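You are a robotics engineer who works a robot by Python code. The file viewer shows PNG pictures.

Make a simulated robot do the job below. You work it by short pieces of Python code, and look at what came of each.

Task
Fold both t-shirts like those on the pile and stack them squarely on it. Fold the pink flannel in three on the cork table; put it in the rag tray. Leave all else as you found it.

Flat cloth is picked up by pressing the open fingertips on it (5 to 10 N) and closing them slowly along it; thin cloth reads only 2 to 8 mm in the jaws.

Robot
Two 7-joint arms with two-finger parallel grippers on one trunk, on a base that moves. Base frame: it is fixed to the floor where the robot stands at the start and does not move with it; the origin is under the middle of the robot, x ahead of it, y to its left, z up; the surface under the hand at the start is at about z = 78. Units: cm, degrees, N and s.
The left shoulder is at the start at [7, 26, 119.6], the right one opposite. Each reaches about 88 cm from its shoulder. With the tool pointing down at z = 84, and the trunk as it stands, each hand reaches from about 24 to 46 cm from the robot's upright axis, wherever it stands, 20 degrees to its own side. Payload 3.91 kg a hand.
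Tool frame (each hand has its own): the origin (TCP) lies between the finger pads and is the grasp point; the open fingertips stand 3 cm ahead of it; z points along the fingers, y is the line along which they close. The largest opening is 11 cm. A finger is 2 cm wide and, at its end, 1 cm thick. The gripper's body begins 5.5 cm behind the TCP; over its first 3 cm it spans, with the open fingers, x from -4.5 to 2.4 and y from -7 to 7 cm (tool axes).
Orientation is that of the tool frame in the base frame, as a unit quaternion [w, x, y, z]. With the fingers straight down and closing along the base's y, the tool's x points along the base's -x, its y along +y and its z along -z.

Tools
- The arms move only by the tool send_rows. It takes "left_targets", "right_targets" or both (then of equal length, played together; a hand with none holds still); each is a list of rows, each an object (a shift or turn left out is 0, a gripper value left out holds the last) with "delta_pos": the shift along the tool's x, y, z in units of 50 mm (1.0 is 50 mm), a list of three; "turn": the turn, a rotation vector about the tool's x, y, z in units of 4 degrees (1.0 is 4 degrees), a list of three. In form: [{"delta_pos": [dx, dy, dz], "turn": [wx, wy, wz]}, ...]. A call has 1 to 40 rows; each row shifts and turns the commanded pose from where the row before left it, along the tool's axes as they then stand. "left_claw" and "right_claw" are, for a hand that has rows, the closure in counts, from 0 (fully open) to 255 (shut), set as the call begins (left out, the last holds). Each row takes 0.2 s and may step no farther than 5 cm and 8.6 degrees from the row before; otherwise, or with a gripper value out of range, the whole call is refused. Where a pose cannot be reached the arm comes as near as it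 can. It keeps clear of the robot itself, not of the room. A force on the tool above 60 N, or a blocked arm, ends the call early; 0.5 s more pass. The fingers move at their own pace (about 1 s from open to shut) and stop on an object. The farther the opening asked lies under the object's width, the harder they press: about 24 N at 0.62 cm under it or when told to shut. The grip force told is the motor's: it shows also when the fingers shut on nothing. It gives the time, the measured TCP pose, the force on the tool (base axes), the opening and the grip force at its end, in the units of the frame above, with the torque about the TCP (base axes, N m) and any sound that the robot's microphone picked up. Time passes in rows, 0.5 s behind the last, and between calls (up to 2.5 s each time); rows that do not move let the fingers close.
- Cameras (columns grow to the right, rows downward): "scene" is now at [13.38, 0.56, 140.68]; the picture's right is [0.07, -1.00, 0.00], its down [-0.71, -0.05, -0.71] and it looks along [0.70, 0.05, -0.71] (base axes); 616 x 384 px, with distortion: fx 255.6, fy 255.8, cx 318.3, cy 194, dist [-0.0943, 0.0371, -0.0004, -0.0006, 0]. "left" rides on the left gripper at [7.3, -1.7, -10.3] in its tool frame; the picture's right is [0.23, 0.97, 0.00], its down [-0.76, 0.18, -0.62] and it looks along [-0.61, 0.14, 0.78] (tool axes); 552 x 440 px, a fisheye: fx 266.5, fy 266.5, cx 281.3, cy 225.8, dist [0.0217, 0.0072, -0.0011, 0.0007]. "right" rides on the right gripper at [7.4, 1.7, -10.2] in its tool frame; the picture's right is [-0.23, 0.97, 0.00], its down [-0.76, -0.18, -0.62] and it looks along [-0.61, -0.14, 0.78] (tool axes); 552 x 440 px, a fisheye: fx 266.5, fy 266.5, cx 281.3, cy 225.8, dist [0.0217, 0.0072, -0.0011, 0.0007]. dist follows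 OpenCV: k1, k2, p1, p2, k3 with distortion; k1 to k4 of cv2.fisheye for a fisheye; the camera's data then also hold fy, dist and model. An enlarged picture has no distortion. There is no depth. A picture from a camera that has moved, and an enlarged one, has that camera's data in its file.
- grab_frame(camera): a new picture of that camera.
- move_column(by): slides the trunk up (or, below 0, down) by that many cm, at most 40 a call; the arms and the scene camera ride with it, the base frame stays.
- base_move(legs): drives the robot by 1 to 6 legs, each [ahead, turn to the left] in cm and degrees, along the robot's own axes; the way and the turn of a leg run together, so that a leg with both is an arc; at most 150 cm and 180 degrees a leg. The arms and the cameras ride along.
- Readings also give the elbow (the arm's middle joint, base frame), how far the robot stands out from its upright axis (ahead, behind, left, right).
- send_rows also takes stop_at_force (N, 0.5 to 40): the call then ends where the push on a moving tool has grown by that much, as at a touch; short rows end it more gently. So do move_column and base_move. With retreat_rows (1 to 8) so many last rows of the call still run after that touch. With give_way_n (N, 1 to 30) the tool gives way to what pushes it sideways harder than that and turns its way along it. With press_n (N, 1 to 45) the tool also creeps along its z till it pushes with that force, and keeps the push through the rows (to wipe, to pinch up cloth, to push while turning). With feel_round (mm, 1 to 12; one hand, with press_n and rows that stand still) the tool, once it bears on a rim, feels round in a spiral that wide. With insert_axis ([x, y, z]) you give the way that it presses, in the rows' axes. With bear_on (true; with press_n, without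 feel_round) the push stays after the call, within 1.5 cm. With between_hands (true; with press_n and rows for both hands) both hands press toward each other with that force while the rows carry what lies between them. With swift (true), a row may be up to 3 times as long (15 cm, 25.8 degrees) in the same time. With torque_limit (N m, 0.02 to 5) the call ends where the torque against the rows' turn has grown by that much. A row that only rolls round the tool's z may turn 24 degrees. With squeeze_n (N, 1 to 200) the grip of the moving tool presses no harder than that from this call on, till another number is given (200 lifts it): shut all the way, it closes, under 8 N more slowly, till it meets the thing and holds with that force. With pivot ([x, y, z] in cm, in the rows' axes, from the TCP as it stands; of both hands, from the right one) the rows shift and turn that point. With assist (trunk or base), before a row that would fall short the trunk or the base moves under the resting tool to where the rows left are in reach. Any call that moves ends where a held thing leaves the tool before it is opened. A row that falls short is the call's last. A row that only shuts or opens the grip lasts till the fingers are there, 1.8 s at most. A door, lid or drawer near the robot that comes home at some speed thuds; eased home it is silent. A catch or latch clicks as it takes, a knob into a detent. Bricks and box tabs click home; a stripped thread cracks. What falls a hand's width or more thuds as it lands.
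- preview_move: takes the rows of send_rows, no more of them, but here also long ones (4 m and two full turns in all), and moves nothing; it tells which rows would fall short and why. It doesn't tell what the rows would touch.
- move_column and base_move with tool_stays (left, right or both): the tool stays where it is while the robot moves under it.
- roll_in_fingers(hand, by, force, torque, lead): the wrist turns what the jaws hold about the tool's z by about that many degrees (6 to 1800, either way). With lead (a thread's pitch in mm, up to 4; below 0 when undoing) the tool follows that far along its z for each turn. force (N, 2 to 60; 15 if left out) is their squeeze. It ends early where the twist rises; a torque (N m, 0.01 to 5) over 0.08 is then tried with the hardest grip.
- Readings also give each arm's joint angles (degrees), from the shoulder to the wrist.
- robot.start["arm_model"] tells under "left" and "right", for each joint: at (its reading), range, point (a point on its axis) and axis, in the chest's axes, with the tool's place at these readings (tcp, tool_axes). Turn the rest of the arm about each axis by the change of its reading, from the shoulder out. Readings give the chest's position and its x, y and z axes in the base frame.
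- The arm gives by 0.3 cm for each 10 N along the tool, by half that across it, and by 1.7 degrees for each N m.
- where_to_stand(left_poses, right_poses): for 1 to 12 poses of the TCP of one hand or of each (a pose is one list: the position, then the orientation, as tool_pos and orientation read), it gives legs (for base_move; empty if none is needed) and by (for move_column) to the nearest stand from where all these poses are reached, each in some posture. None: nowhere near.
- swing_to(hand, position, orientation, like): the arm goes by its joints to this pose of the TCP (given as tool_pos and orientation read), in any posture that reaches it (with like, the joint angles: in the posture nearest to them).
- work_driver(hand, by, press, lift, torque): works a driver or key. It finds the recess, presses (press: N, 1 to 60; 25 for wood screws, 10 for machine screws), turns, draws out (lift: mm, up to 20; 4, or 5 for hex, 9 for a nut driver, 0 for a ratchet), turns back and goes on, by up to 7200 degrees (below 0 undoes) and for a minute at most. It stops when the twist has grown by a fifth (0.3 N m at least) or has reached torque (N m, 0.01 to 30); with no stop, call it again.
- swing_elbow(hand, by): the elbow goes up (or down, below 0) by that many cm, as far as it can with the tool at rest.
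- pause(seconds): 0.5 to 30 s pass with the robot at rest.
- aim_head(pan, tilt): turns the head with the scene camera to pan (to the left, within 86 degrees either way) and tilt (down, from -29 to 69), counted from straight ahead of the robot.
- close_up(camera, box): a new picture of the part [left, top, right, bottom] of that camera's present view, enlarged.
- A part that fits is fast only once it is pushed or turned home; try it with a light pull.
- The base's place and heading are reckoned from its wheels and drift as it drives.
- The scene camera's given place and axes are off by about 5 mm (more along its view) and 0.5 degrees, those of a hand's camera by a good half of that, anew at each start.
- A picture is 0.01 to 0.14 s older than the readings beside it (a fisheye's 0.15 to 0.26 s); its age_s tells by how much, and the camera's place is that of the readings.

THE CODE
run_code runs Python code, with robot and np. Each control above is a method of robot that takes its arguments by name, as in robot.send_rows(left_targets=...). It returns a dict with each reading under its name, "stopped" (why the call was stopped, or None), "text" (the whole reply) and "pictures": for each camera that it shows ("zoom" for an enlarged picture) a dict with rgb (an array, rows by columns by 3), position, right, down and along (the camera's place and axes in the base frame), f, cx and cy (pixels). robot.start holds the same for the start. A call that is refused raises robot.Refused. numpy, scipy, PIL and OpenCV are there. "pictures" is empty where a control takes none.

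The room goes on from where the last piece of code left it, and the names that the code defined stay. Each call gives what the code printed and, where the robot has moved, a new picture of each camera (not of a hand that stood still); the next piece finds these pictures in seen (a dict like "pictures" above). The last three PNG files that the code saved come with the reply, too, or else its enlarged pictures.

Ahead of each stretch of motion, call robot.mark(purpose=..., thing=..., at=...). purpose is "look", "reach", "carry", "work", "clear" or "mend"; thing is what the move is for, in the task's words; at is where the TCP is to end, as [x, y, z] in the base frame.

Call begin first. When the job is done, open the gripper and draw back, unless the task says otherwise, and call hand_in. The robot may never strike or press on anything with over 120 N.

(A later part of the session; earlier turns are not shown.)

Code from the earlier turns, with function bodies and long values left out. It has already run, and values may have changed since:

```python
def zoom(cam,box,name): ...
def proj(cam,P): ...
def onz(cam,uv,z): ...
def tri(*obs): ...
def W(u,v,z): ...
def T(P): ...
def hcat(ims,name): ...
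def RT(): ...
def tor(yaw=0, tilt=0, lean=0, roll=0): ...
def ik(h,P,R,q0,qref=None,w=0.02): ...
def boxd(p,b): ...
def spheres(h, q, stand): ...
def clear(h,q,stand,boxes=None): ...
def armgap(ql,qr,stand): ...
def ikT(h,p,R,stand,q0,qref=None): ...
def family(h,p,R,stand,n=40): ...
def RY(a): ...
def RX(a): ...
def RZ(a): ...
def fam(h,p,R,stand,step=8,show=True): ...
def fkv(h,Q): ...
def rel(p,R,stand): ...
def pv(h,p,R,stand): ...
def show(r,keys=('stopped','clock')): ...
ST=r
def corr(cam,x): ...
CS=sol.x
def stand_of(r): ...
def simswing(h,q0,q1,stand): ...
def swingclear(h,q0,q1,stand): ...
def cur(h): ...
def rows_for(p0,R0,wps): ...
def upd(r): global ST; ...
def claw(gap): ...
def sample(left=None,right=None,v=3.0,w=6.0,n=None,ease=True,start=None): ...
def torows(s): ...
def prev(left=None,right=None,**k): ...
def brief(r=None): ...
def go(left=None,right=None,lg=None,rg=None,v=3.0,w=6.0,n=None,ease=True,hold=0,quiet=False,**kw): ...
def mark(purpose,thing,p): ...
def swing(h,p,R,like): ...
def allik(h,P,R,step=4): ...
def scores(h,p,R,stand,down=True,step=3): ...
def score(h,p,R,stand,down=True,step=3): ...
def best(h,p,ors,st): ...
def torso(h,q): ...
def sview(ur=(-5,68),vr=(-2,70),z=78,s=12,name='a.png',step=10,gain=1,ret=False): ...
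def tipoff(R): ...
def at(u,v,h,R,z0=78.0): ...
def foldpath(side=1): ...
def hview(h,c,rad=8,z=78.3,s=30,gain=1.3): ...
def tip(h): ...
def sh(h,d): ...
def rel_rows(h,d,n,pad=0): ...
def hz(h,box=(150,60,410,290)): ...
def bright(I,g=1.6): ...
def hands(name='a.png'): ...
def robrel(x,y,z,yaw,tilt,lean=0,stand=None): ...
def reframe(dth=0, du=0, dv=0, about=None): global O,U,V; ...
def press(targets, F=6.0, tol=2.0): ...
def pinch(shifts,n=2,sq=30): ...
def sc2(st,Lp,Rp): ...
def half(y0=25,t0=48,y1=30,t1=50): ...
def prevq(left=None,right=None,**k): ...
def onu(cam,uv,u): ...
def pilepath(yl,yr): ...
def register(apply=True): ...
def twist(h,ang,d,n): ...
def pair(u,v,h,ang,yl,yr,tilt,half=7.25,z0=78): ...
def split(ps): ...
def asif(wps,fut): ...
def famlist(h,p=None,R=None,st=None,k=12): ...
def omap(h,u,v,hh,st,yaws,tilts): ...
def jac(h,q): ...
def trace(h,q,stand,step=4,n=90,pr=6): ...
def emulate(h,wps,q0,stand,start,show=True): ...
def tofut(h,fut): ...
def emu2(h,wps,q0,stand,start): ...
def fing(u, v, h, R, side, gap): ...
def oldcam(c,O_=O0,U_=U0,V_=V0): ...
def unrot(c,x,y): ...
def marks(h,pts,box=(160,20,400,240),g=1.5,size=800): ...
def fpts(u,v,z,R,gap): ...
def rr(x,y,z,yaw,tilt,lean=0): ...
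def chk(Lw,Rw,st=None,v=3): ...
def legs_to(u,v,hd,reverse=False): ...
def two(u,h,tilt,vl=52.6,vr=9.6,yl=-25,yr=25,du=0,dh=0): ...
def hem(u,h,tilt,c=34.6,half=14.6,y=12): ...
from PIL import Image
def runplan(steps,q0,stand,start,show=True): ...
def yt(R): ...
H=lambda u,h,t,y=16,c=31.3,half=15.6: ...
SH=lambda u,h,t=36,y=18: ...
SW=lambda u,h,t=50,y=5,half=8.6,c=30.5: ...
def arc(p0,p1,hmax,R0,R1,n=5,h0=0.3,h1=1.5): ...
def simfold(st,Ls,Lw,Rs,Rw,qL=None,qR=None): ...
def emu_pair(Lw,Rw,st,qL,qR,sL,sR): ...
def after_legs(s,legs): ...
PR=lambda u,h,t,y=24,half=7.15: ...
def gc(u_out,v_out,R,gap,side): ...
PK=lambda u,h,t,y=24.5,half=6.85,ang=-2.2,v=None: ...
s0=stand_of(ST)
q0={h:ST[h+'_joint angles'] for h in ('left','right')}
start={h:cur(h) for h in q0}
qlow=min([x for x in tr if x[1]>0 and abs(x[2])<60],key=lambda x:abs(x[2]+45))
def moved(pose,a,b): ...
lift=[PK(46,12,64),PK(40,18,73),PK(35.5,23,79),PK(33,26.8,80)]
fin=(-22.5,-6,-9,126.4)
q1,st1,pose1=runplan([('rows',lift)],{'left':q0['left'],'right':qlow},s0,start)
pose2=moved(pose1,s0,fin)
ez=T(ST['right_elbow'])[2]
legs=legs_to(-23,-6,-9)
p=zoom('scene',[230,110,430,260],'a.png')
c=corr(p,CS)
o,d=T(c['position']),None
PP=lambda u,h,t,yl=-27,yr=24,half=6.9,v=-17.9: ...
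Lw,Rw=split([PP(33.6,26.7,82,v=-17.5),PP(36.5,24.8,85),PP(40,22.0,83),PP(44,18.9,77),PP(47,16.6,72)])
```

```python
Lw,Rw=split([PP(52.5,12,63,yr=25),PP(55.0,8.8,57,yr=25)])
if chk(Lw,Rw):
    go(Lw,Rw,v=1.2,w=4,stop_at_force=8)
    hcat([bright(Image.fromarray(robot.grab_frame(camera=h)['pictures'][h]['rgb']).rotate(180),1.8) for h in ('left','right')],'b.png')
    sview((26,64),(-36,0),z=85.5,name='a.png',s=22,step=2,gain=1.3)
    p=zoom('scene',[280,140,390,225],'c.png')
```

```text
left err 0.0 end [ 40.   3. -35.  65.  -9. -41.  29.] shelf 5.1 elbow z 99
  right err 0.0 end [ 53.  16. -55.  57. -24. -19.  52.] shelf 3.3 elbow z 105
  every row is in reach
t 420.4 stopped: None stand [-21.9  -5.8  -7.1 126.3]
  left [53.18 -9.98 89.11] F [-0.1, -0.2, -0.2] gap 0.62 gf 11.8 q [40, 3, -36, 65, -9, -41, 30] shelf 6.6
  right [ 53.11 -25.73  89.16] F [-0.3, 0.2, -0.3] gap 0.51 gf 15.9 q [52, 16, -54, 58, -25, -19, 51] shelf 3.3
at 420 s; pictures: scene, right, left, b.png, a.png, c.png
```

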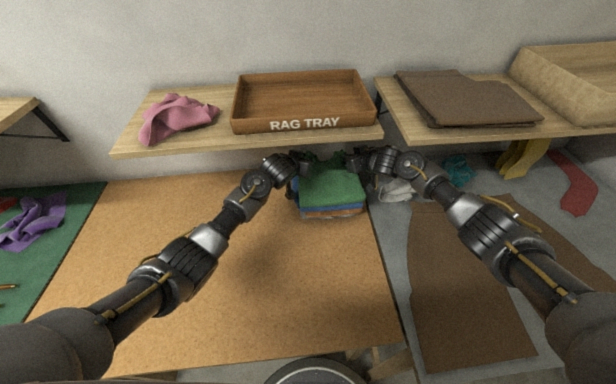

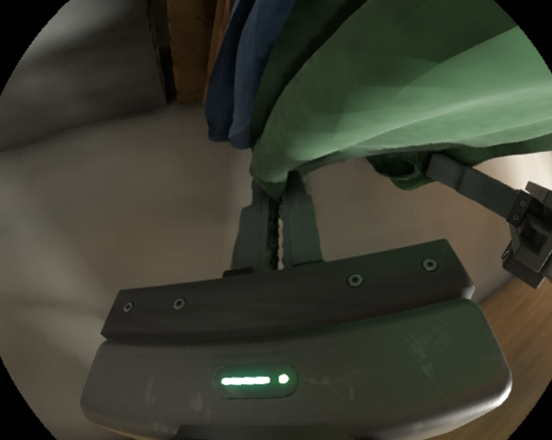

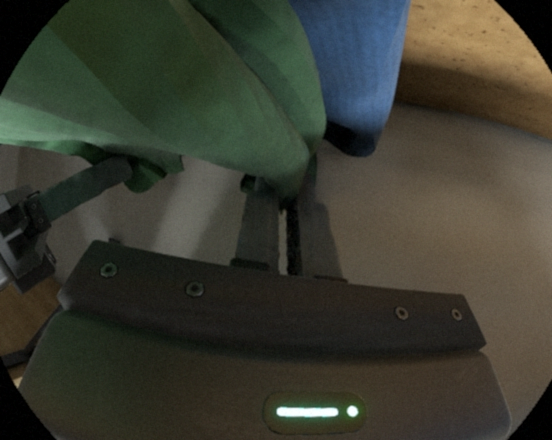

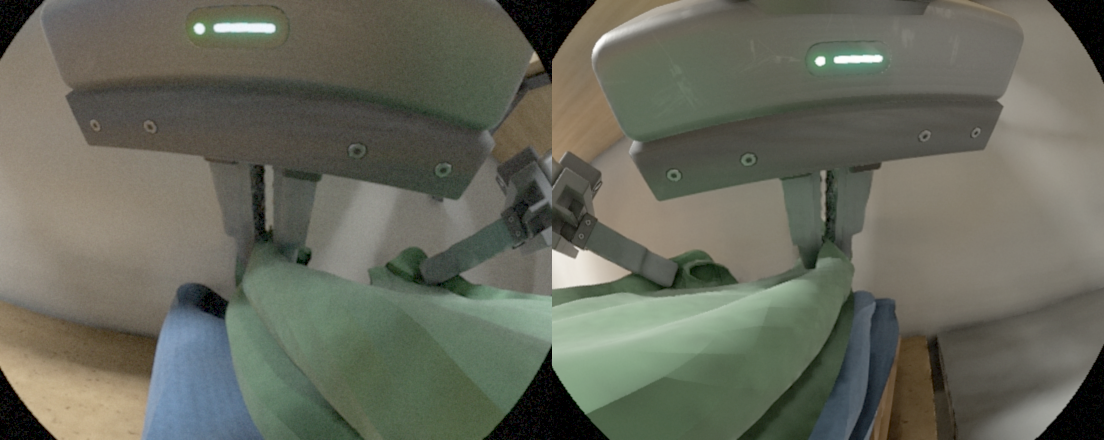

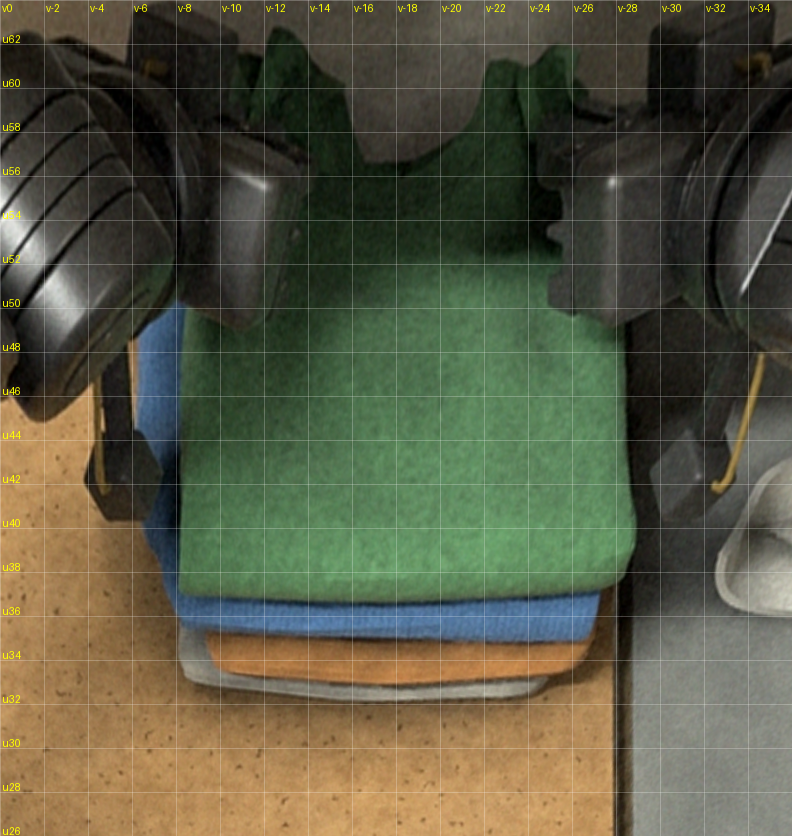

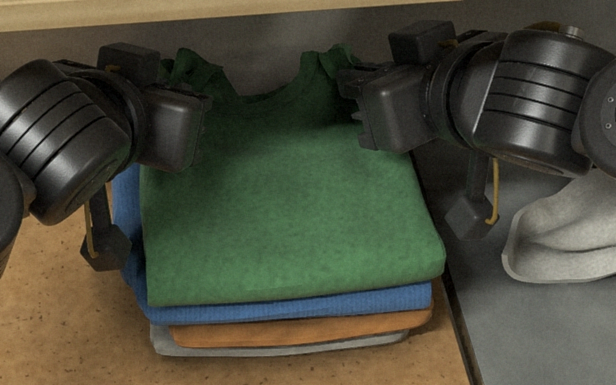

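```python
Lw,Rw=split([PP(55.1,7.6,56,yr=25)])
go(Lw,Rw,v=0.6,ease=False,quiet=True,stop_at_force=5)
mark('clear','green t-shirt',(28,-3,91))
Lw,Rw=split([PP(55.5,7.7,56,yr=25,half=9.4)])
go(Lw,Rw,lg=3,rg=3,v=0.6,ease=False,hold=1,quiet=True)
Lw,Rw=split([PP(55,9.6,60,yr=23,half=12),PP(48,11.5,63,yr=20,half=14),PP(32,12,58,yl=-22,yr=16,half=14.5)])
if chk(Lw,Rw):
    go(Lw,Rw,v=2.8)
    hcat([bright(Image.fromarray(robot.grab_frame(camera=h)['pictures'][h]['rgb']).rotate(180),1.8) for h in ('left','right')],'b.png')
    sview((26,64),(-36,0),z=85.5,name='a.png',s=22,step=2,gain=1.5)
    p=zoom('scene',[280,140,390,225],'c.png')
```

```text
left err 0.01 end [ 14.  16. -52. 121.  43. -65.  -3.] shelf 6.1 elbow z 91
  right err 0.0 end [ 25.  45. -48. 119. -17. -48.  63.] shelf 3.7 elbow z 102
  every row is in reach
t 426.1 stopped: None stand [-21.9  -5.8  -7.1 126.3]
  left [29.96 -2.67 92.38] F [-0.3, 0.1, 0.3] gap 3.02 gf 0.0 q [15, 16, -55, 121, 48, -66, -5] shelf 12.7
  right [ 29.95 -32.95  92.36] F [0.0, 0.1, 0.0] gap 3.01 gf 0.1 q [26, 46, -50, 119, -16, -48, 64] shelf 11.5
at 426 s; pictures: scene, right, left, b.png, a.png, c.png
```

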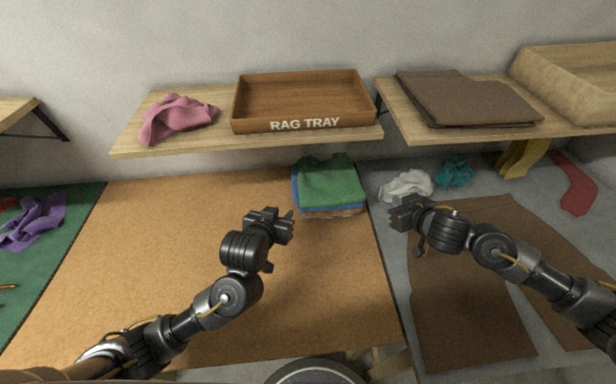

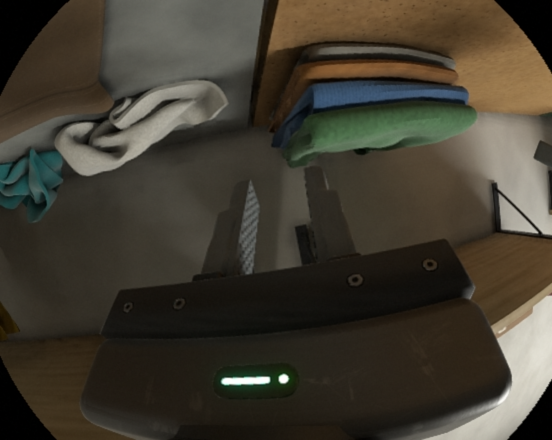

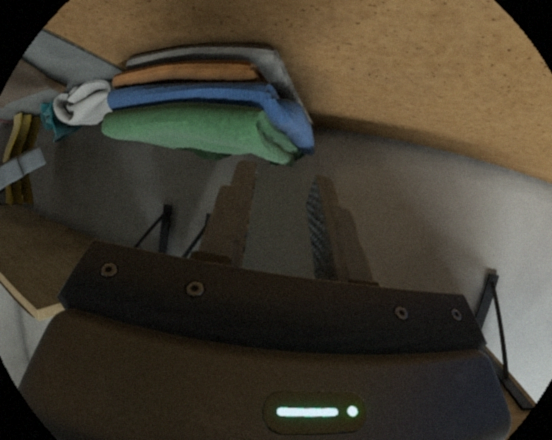

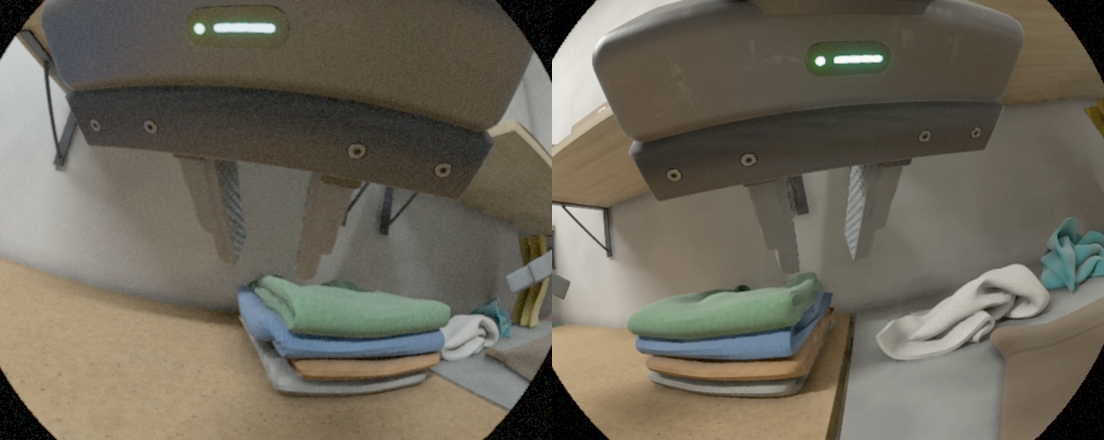

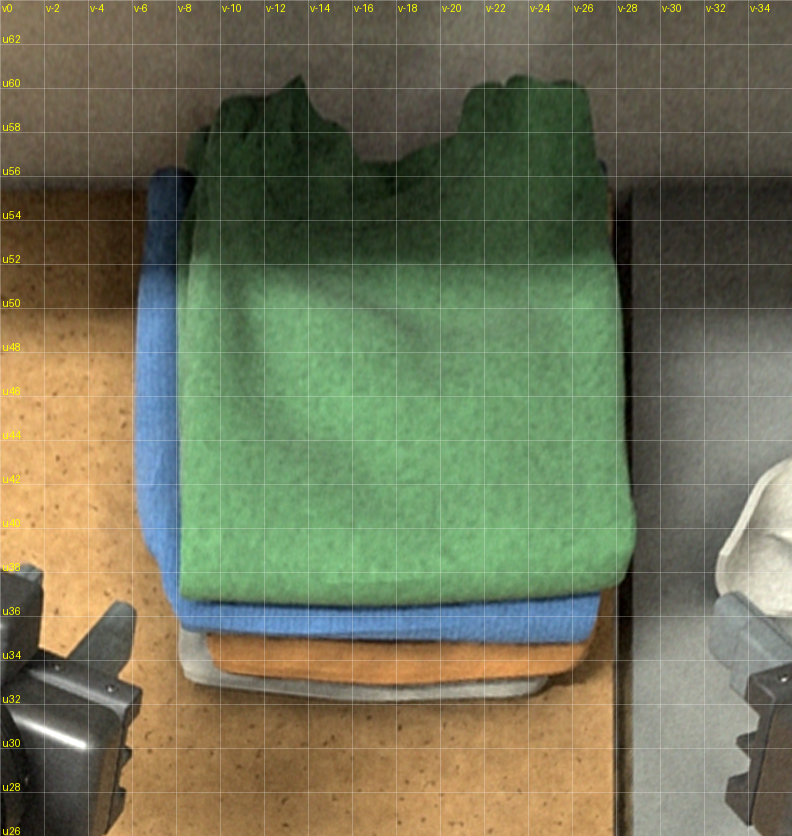

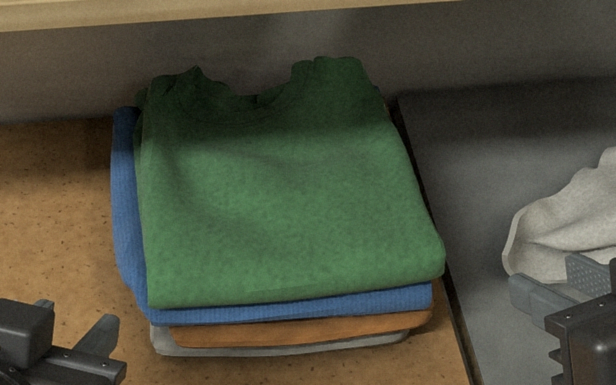

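```python
p=zoom('scene',[290,146,365,186],'c.png'); bright(Image.fromarray(p['rgb']),2.2).resize((1232,int(1232*p['rgb'].shape[0]/p['rgb'].shape[1])),Image.LANCZOS).save('c.png')
hcat([bright(Image.fromarray(robot.close_up(camera=h,box=b)['pictures']['zoom']['rgb']).rotate(180),1.8) for h,b in (('left',[90,20,330,180]),('right',[260,30,490,185]))],'b.png')
pf=zoom('scene',[125,80,235,158],'a.png'); Image.open('a.png').resize((1232,int(1232*pf['rgb'].shape[0]/pf['rgb'].shape[1])),Image.LANCZOS).save('a.png')
FL1=corr(pf,CS)
```

```text
at 426 s; pictures: c.png, b.png, a.png
```

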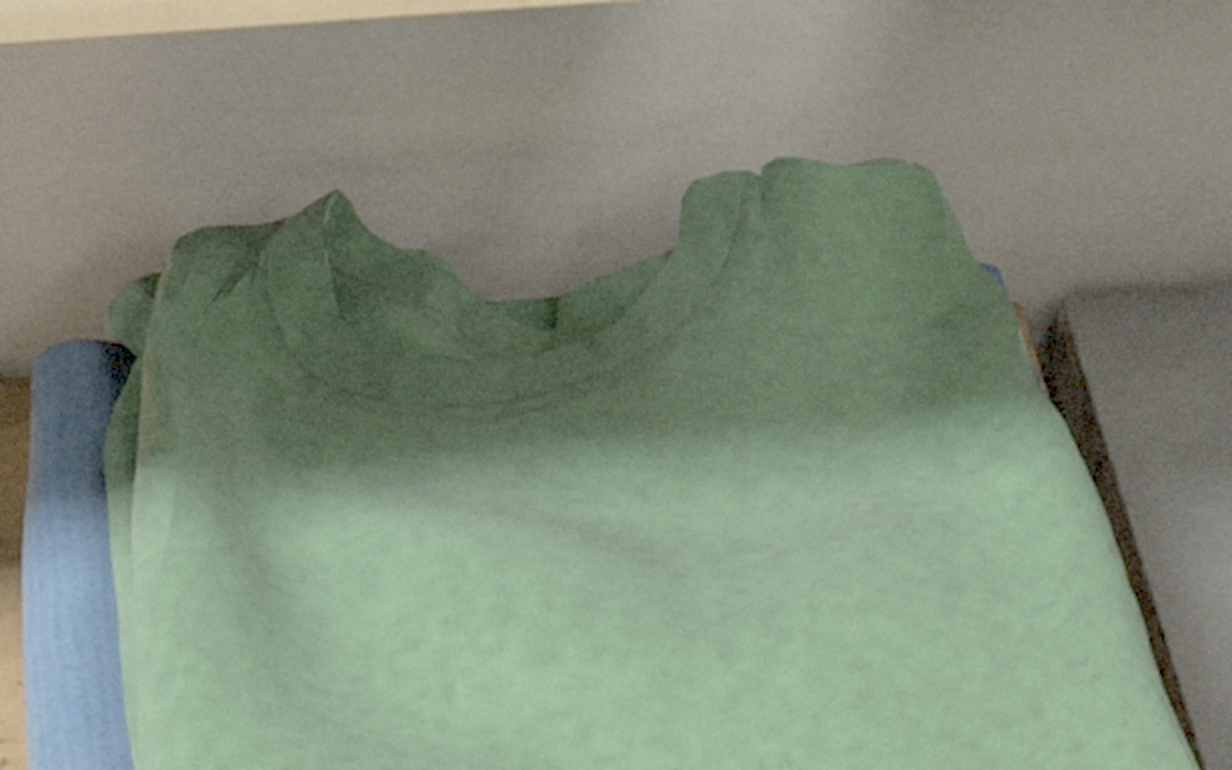

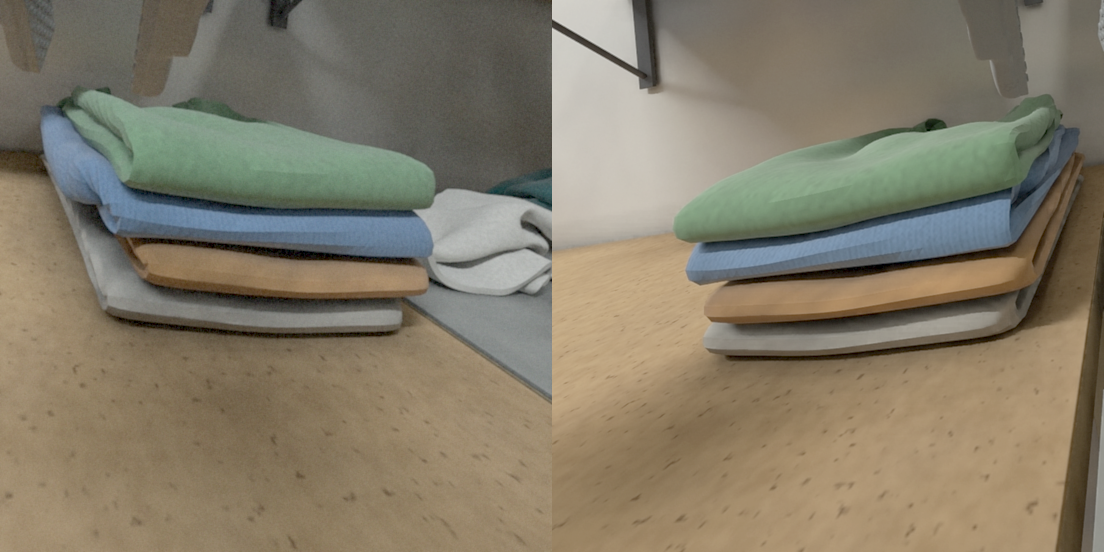

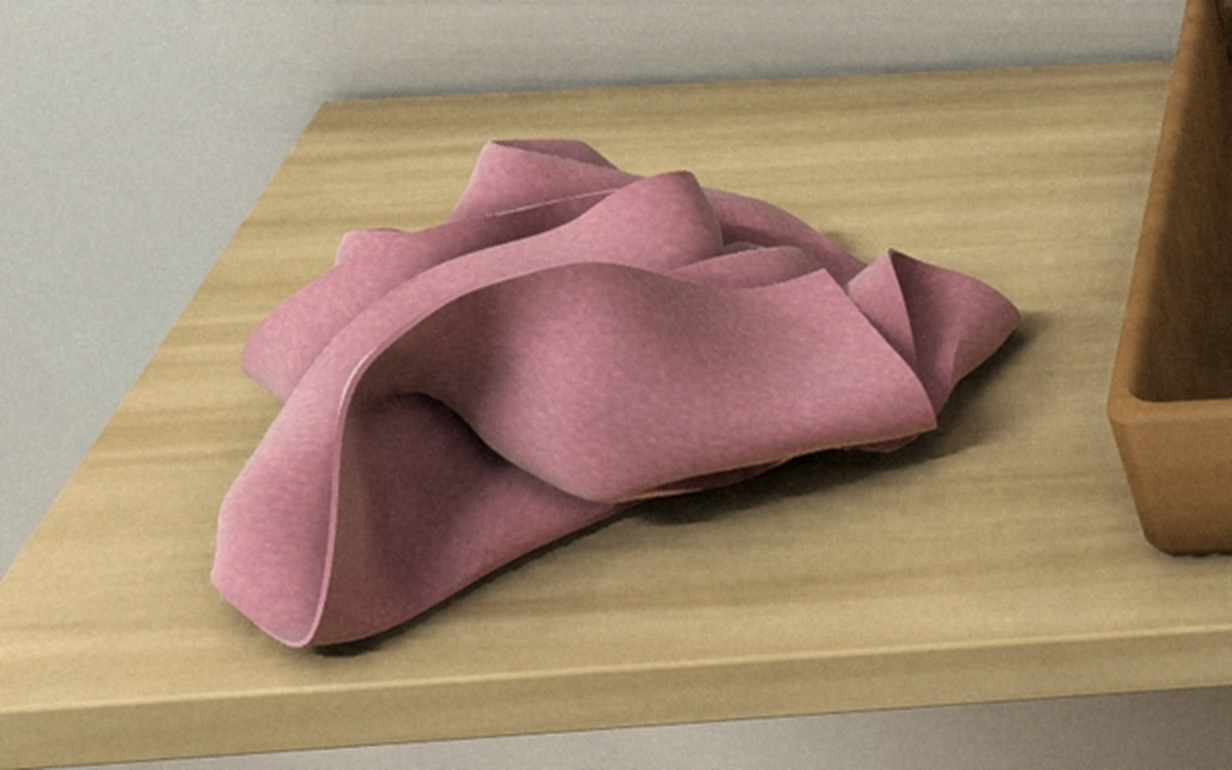

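```python
mark('reach','pink flannel',(35,18,122))
upd(robot.base_move(legs=[[-9,20]])); brief()
upd(robot.move_column(by=15)); brief()
register()
c=corr(robot.grab_frame(camera='scene')['pictures']['scene'],CS); x,y=proj(c,W(46,18,115)); print(x,y)
pf=zoom('scene',[int(x-48),int(y-32),int(x+48),int(y+32)],'a.png'); Image.open('a.png').resize((1232,int(1232*pf['rgb'].shape[0]/pf['rgb'].shape[1])),Image.LANCZOS).save('a.png'); FL2=corr(pf,CS); print(pf['rgb'].shape,FL1['rgb'].shape)
```

```text
t 427.9 stopped: None stand [-30.9  -6.2  13.2 126.3]
  left [16.75 14.75 92.41] F [-0.2, 0.0, 0.2] gap 3.02 gf 0.0 q [15, 16, -55, 121, 48, -66, -5] shelf 24.6
  right [ 27.23 -13.67  92.4 ] F [-0.3, 0.0, 0.5] gap 3.01 gf 0.0 q [26, 46, -50, 119, -16, -48, 64] shelf 13.3
t 430.3 stopped: None stand [-30.7  -6.3  13.2 141.3]
  left [ 16.82  14.74 107.31] F [-0.3, 0.0, 0.0] gap 3.02 gf 0.1 q [15, 16, -55, 121, 48, -66, -5] shelf 19.0
  right [ 27.34 -13.65 107.27] F [0.2, 0.1, 0.5] gap 3.01 gf 0.2 q [26, 46, -49, 119, -16, -48, 64] shelf 6.8
register [0.58 0.18 0.38] n 52 inliers [23, 16, 11]
296.04894198451257 123.00813878731408
(385, 616, 3) (385, 616, 3)
at 430 s; pictures: scene, right, left, a.png
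```

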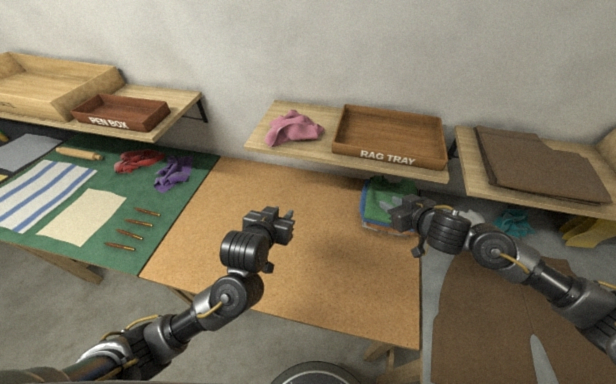

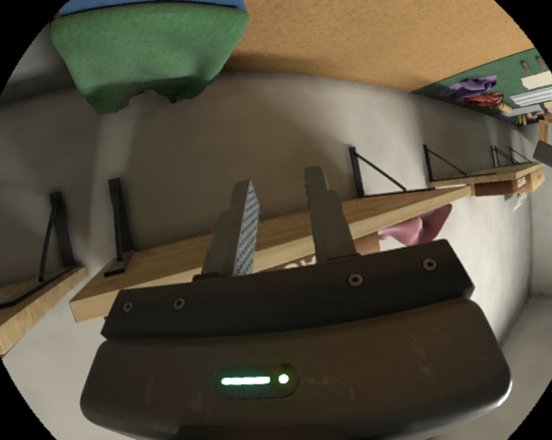

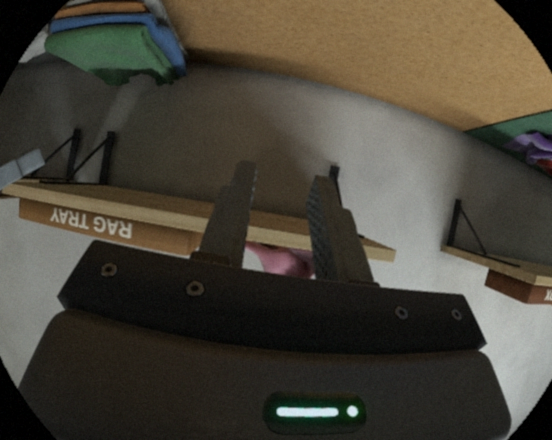

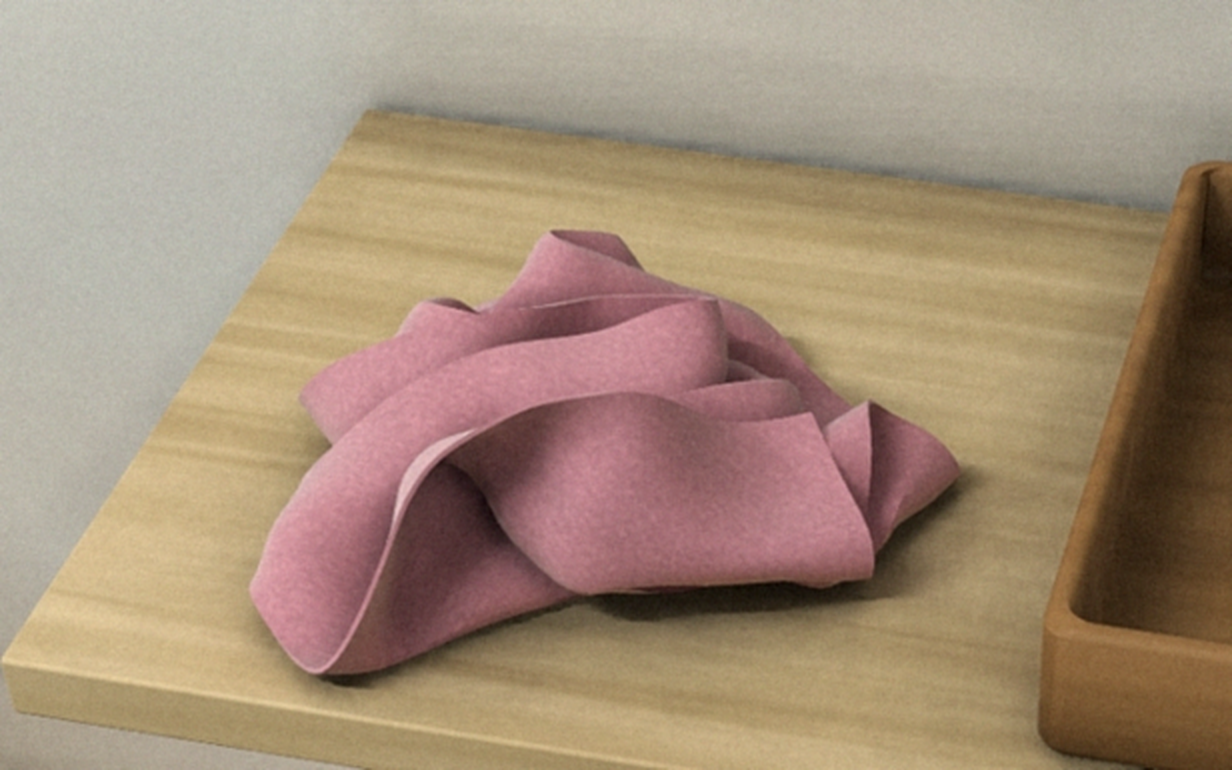

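```python
pts={'shelf far-left':((325,102),(370,110)),'A':((825,269),(811,412)),'A-side fold':((936,428),(873,577)),'B':((890,250),(870,401)),'Bfold':((1021,317),(960,468)),'loop':((303,646),(320,673)),'arch':((600,262),(635,393)),'top':((690,172),(716,299)),'far':((489,141),(553,231)),'left':((242,360),(301,398)),'dip':((740,288),(740,420))}
for k,(a,b) in pts.items():
    r=tri((FL1,(a[0]/2,a[1]/2)),(FL2,(b[0]/2,b[1]/2))); print(k,r if not isinstance(r,tuple) else (T(r[0]).round(1),np.round(r[1],2)))
```

```text
shelf far-left (array([ 65.8,  32.3, 110.3]), array([0.29, 0.29]))
A (array([ 48. ,  13.1, 114. ]), array([0.23, 0.23]))
A-side fold (array([ 44.7,  10.7, 111.4]), array([0.16, 0.16]))
B (array([ 49.1,  11.8, 113.8]), array([0.21, 0.21]))
Bfold (array([ 51.3,   9.7, 110.5]), array([0.18, 0.18]))
loop (array([ 37.3,  23.6, 111.6]), array([0.15, 0.15]))
arch (array([ 44.4,  16.8, 116.4]), array([0.3, 0.3]))
top (array([ 50.3,  16.3, 115.5]), array([0.25, 0.25]))
far (array([ 52. ,  21.5, 115.8]), array([0.2, 0.2]))
left (array([ 46.7,  27.2, 113.1]), array([0.32, 0.32]))
dip (array([ 46.5,  14.7, 114.5]), array([0.2, 0.2]))
at 430 s; pictures: none, as the robot has not moved
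```

```python
print(np.round(stand_of(ST),1))
A3=lambda u,v,z,R: at(u,v,z-78,R)
Lw=[A3(25,14.5,116,tor(0,58)),A3(33,14,123,tor(3,54)),A3(40.5,13.5,122.5,tor(6,50))]
if chk(Lw,None):
    go(Lw,None,lg=4.5,v=3)
    HL1=robot.close_up(camera='left',box=[130,0,440,220])['pictures']['zoom']; bright(Image.fromarray(HL1['rgb']),1.2).rotate(180).resize((1104,int(1104*HL1['rgb'].shape[0]/HL1['rgb'].shape[1])),Image.LANCZOS).save('b.png'); print(HL1['rgb'].shape)
```

```text
[-31.1  -6.1  12.6 141.3]
  left err 0.49 end [ 52. -18. -27.  77.  63. -78. -39.] shelf 11.0 elbow z 121
  every row is in reach
t 435.2 stopped: None stand [-31.2  -6.1  12.6 141.4]
  left [ 38.75  13.25 125.18] F [0.3, 0.2, 0.2] gap 4.53 gf 0.1 q [50, -9, -33, 83, 32, -85, -3] shelf 11.2
  right [ 26.78 -14.18 107.34] F [0.0, 0.1, 0.2] gap 3.01 gf 0.1 q [26, 46, -49, 119, -16, -47, 64] shelf 7.4
(552, 552, 3)
at 435 s; pictures: scene, left, b.png
```

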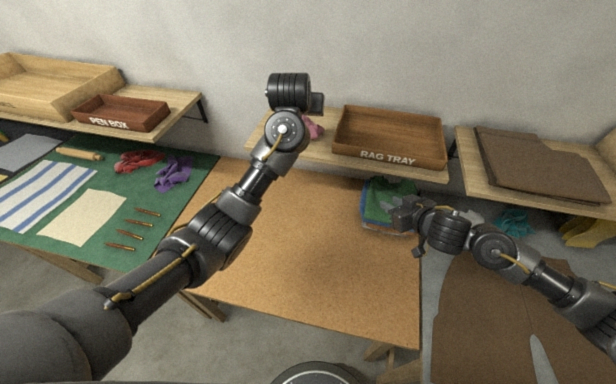

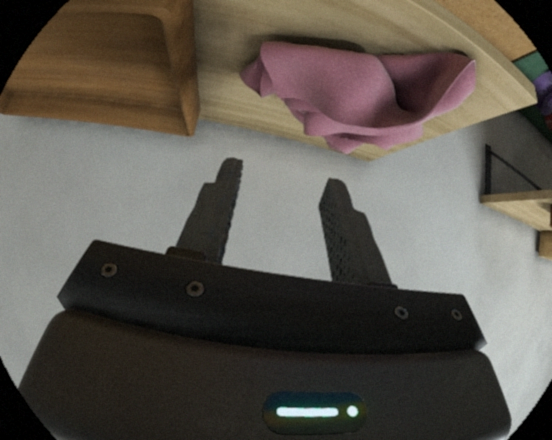

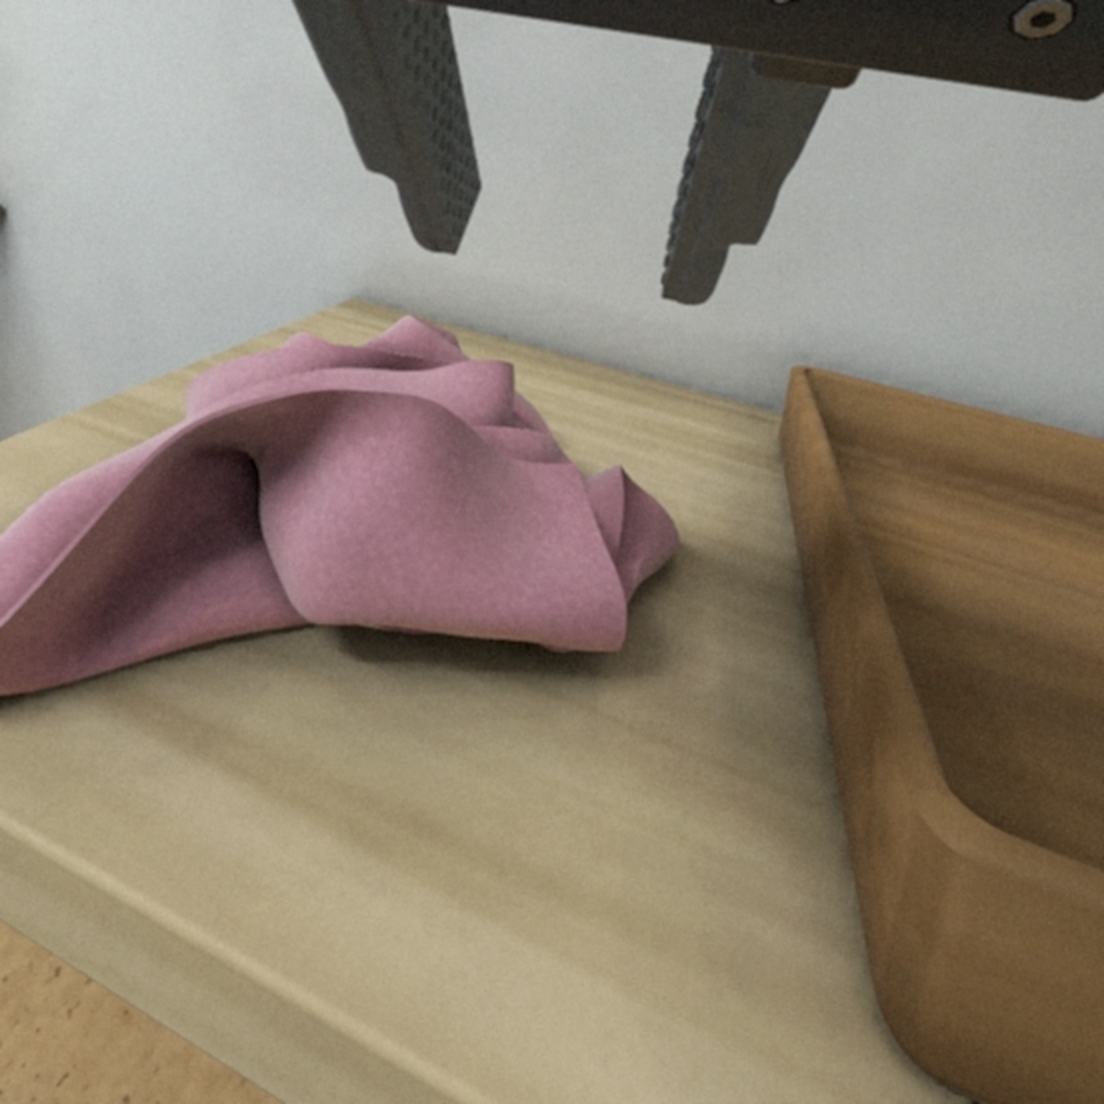

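```python
un=lambda x,y,k=2,n=552:(n-0.5-x/k,n-0.5-y/k)
pts={'shelf far-left':((352,300),(370,110)),'A':((580,466),(811,412)),'A-side fold':((625,650),(873,577)),'B':((622,466),(870,401)),'Bfold':((680,540),(960,468)),'arch':((395,393),(635,393)),'top':((513,363),(716,299)),'far':((409,316),(553,231)),'dip':((520,461),(740,420)),'hump':((545,432),(785,380)),'tray far-left':((797,367),(1192,163)),'fold left':((315,623),(578,593))}
for k,(a,b) in pts.items():
    r=tri((HL1,un(*a)),(FL2,(b[0]/2,b[1]/2))); print(k,T(r[0]).round(1),r[1])
z=robot.close_up(camera='left',box=[235,30,335,130])['pictures']['zoom']; bright(Image.fromarray(z['rgb']),1.3).rotate(180).resize((1104,1104),Image.LANCZOS).save('b.png')
```

```text
shelf far-left [ 61.6  30.9 112.5] [0.21, 0.21]
A [ 46.2  12.9 115.1] [0.0, 0.0]
A-side fold [ 42.7  10.4 112.8] [0.05, 0.05]
B [ 47.6  11.6 114.7] [0.04, 0.04]
Bfold [ 48.5   9.3 112.3] [0.03, 0.03]
arch [ 38.2  15.4 120.2] [0.47, 0.47]
top [ 47.4  15.8 117.3] [0.16, 0.16]
far [ 49.1  20.8 117.3] [0.23, 0.23]
dip [ 45.5  14.7 115. ] [0.04, 0.04]
hump [ 47.7  14.2 114.9] [0.29, 0.29]
tray far-left [ 59.1   5.  116. ] [0.03, 0.03]
fold left [ 38.4  16.9 114.4] [0.05, 0.05]
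at 435 s; pictures: b.png
```

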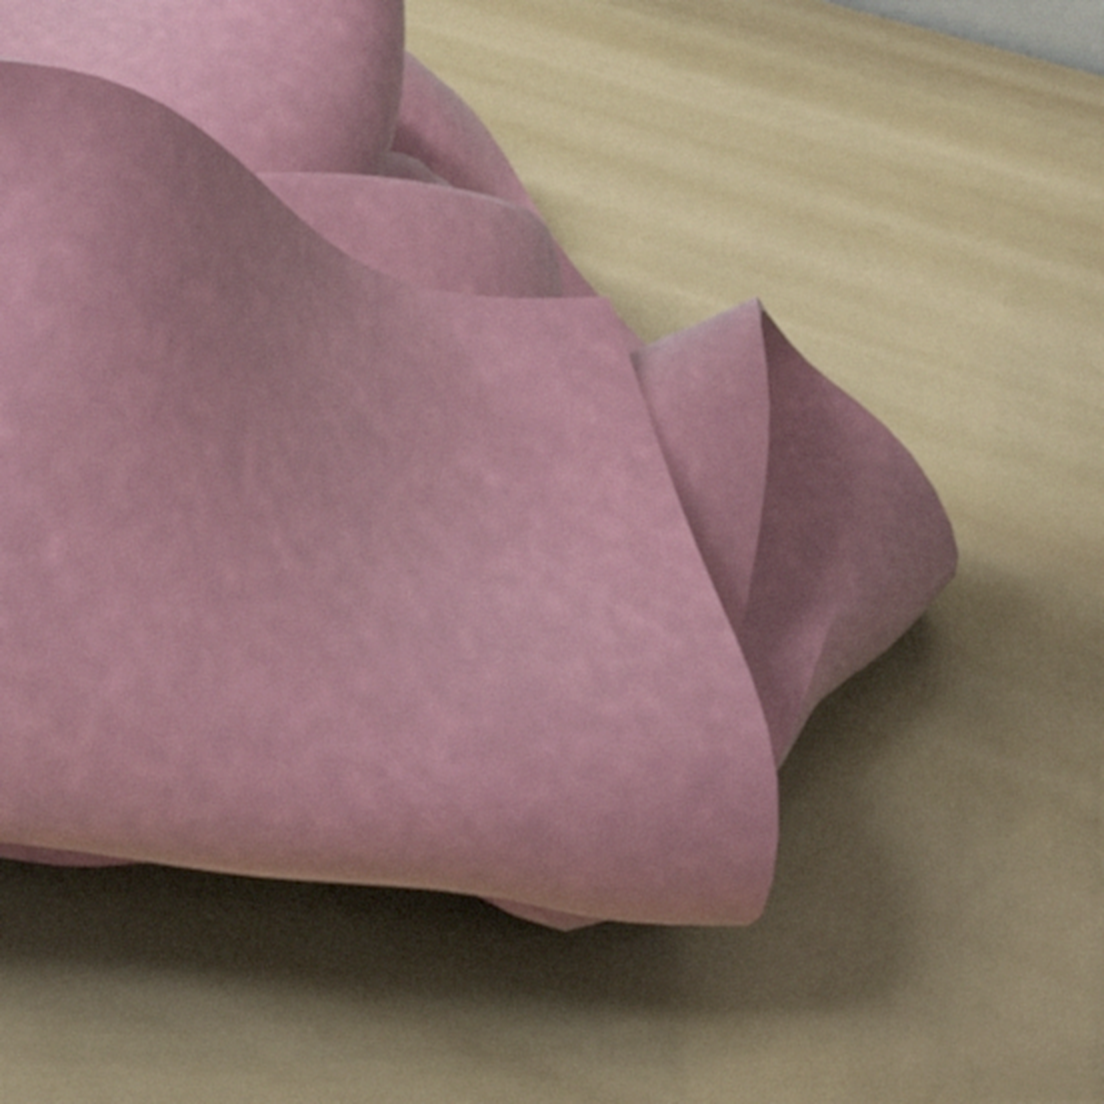

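```python
HL1b=z
RA=tor(8,52,0,18)
def tipc(u,v,z,R): return (np.array([u,v,z])-R[:,2]*3.0,R)   # centre of the fingertip ends
Lw=[tipc(42.4,13.6,119.2,RA)]
mark('reach','pink flannel',(41.6,13.4,117.8))
if chk(Lw,None):
    go(Lw,None,lg=3.4,v=1.5,w=5)
    HL2=robot.close_up(camera='left',box=[215,60,365,210])['pictures']['zoom']; bright(Image.fromarray(HL2['rgb']),1.3).rotate(180).resize((1104,1104),Image.LANCZOS).save('b.png')
    print(T(HL1b['position']),T(HL2['position']))
```

```text
left err 0.0 end [ 48.  -7. -34.  79.  24. -77. -10.] shelf 6.2 elbow z 118
  every row is in reach
t 436.7 stopped: None stand [-31.2  -6.1  12.6 141.4]
  left [ 40.05  13.2  121.02] F [0.0, 0.4, 0.2] gap 3.42 gf 0.2 q [48, -7, -34, 79, 24, -77, -10] shelf 6.3
  right [ 26.8  -14.2  107.33] F [-0.1, 0.1, 0.2] gap 3.01 gf 0.0 q [26, 46, -49, 119, -16, -47, 64] shelf 7.4
[ 26.41  10.13 126.08] [ 27.37  12.01 121.44]
at 437 s; pictures: scene, left, b.png
```

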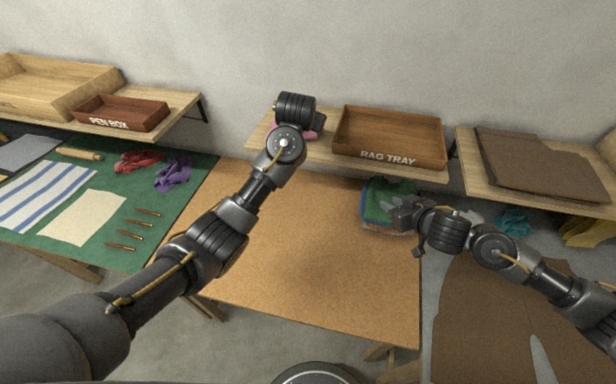

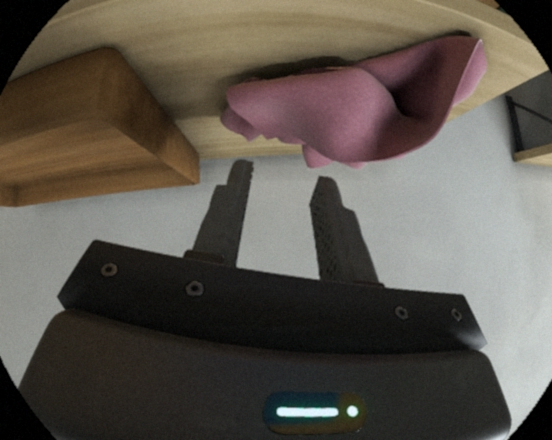

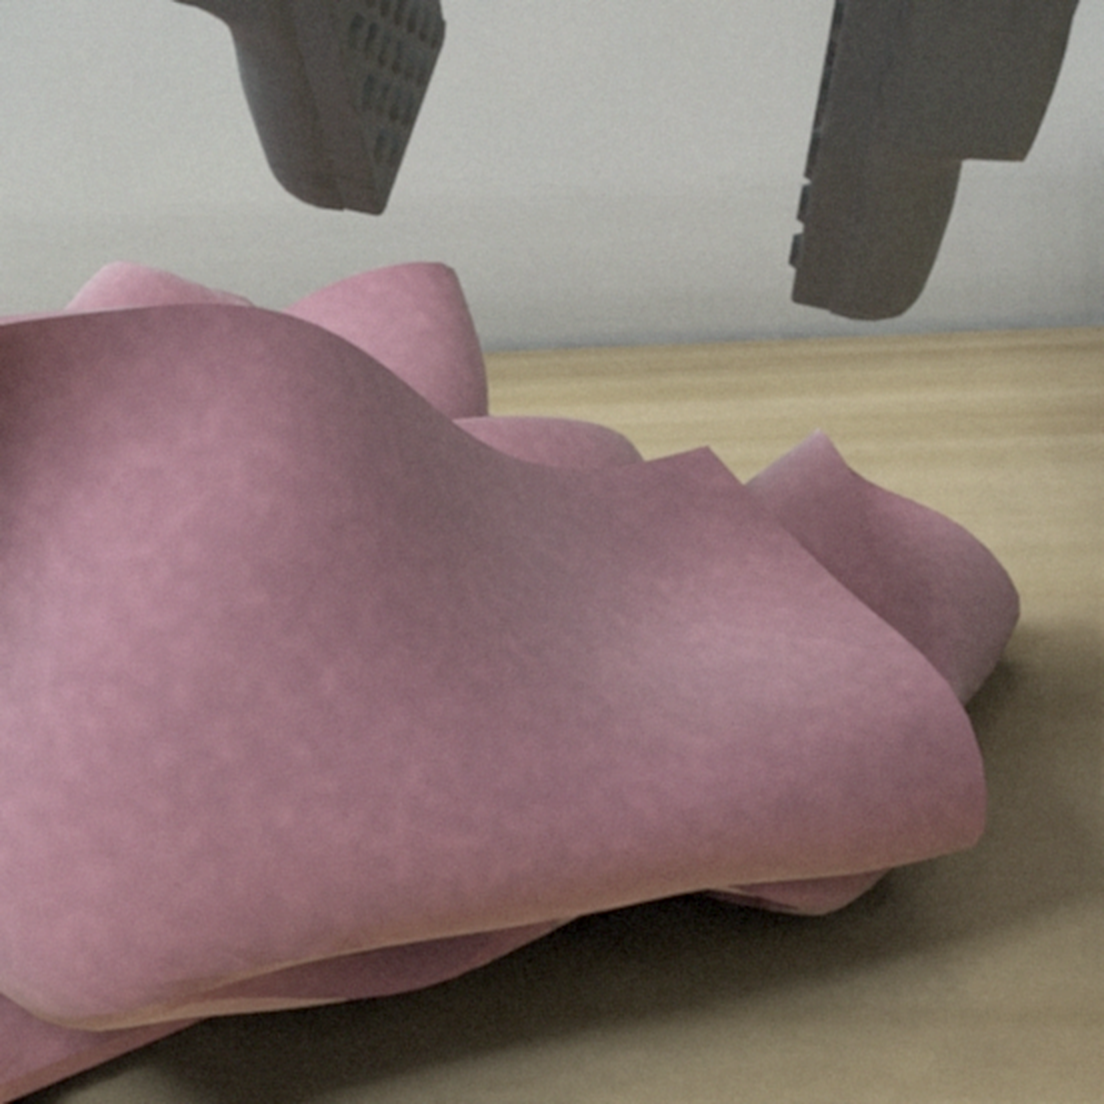

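```python
pts={'A':((607,298),(708,447)),'B':((759,299),(822,431)),'Bfold':((957,560),(1019,603)),'fold':((760,918),(978,845))}
for k,(a,b) in pts.items():
    r=tri((HL1b,un(*a)),(HL2,un(*b))); print(k,T(r[0]).round(1),r[1])
def curve3d(c1,P1,c2,P2):
    P2=np.array(P2,float); t=np.linspace(0,len(P2)-1,200); C=np.stack([np.interp(t,range(len(P2)),P2[:,k]) for k in (0,1)],1)
    for a in P1:
        rs=[tri((c1,un(*a)),(c2,un(*b))) for b in C]; i=int(np.argmin([r[1][0]+1e-6*j for j,r in enumerate(rs)])); print('  ',a,C[i].round(),T(rs[i][0]).round(1),rs[i][1])
print('left edge'); curve3d(HL1b,[(520,296),(430,290),(340,248),(260,175),(170,100),(80,70)],HL2,[(708,447),(645,462),(570,468),(510,458),(455,422),(380,365),(300,318),(200,304),(0,324)])
print('right edge'); curve3d(HL1b,[(632,360),(680,500),(735,630),(775,760)],HL2,[(708,447),(745,487),(830,575),(920,650),(965,705),(985,790),(978,845)])
```

```text
A [ 45.9  13.  115.3] [0.02, 0.02]
B [ 47.3  11.7 115. ] [0.03, 0.03]
Bfold [ 48.6   9.3 112.3] [0.03, 0.03]
fold [ 43.3  10.5 112.2] [0.0, 0.0]
left edge
   (520, 296) [636. 463.] [ 45.5  13.8 115.3] [0.0, 0.0]
   (430, 290) [567. 467.] [ 44.7  14.4 115.5] [0.01, 0.01]
   (340, 248) [487. 443.] [ 44.   15.1 116.1] [0.0, 0.0]
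   (260, 175) [408. 386.] [ 43.2  15.7 116.9] [0.0, 0.0]
   (170, 100) [320. 330.] [ 42.4  16.4 117.7] [0.0, 0.0]
   (80, 70) [241. 310.] [ 41.7  16.9 118.1] [0.01, 0.01]
right edge
   (632, 360) [740. 482.] [ 45.5  12.6 115. ] [0.0, 0.0]
   (680, 500) [814. 558.] [ 44.5  11.9 114.5] [0.01, 0.01]
   (735, 630) [894. 629.] [ 43.7  11.1 114.1] [0.0, 0.0]
   (775, 760) [961. 701.] [ 42.9  10.6 113.8] [0.0, 0.0]
at 437 s; pictures: none, as the robot has not moved
```

```python
RA=tor(12,52,0,28)
def lowc(u,v,z,R): return (np.array([u,v,z])-R@np.array([0.8,0,3.0]),R)   # near corner of the fingertips
Lw=[lowc(42.9,13.0,116.3,RA),lowc(43.6,13.25,114.5,RA)]
if chk(Lw,None):
    go(Lw,None,lg=3.6,v=1.0,w=4,stop_at_force=4)
    A_=robot.close_up(camera='left',box=[215,100,365,250])['pictures']['zoom']
    upd(robot.send_rows(left_targets=[{}]*5,left_claw=255,squeeze_n=200)); brief()
    B_=robot.close_up(camera='left',box=[215,100,365,250])['pictures']['zoom']
    hcat([bright(Image.fromarray(x['rgb']),1.3).rotate(180) for x in (A_,B_)],'b.png')
```

```text
left err 0.0 end [ 49.  -7. -40.  70.  22. -70. -10.] shelf 1.0 elbow z 119
  every row is in reach
t 438.9 stopped: None stand [-31.2  -6.1  12.6 141.4]
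  left [ 41.81  12.47 116.92] F [0.0, 0.1, -0.1] gap 3.42 gf 0.1 q [49, -7, -40, 70, 23, -71, -10] shelf 1.1
  right [ 26.79 -14.19 107.33] F [-0.4, 0.0, 0.3] gap 3.01 gf 0.0 q [26, 46, -49, 119, -16, -47, 64] shelf 7.4
t 441.3 stopped: None stand [-31.2  -6.1  12.6 141.4]
  left [ 41.81  12.47 116.86] F [-0.3, 0.1, -0.1] gap 0.0 gf 18.7 q [49, -7, -40, 70, 23, -71, -10] shelf 1.0
  right [ 26.79 -14.19 107.33] F [-0.3, 0.1, 0.1] gap 3.01 gf 0.1 q [26, 46, -49, 119, -16, -47, 64] shelf 7.4
at 441 s; pictures: scene, left, b.png
```

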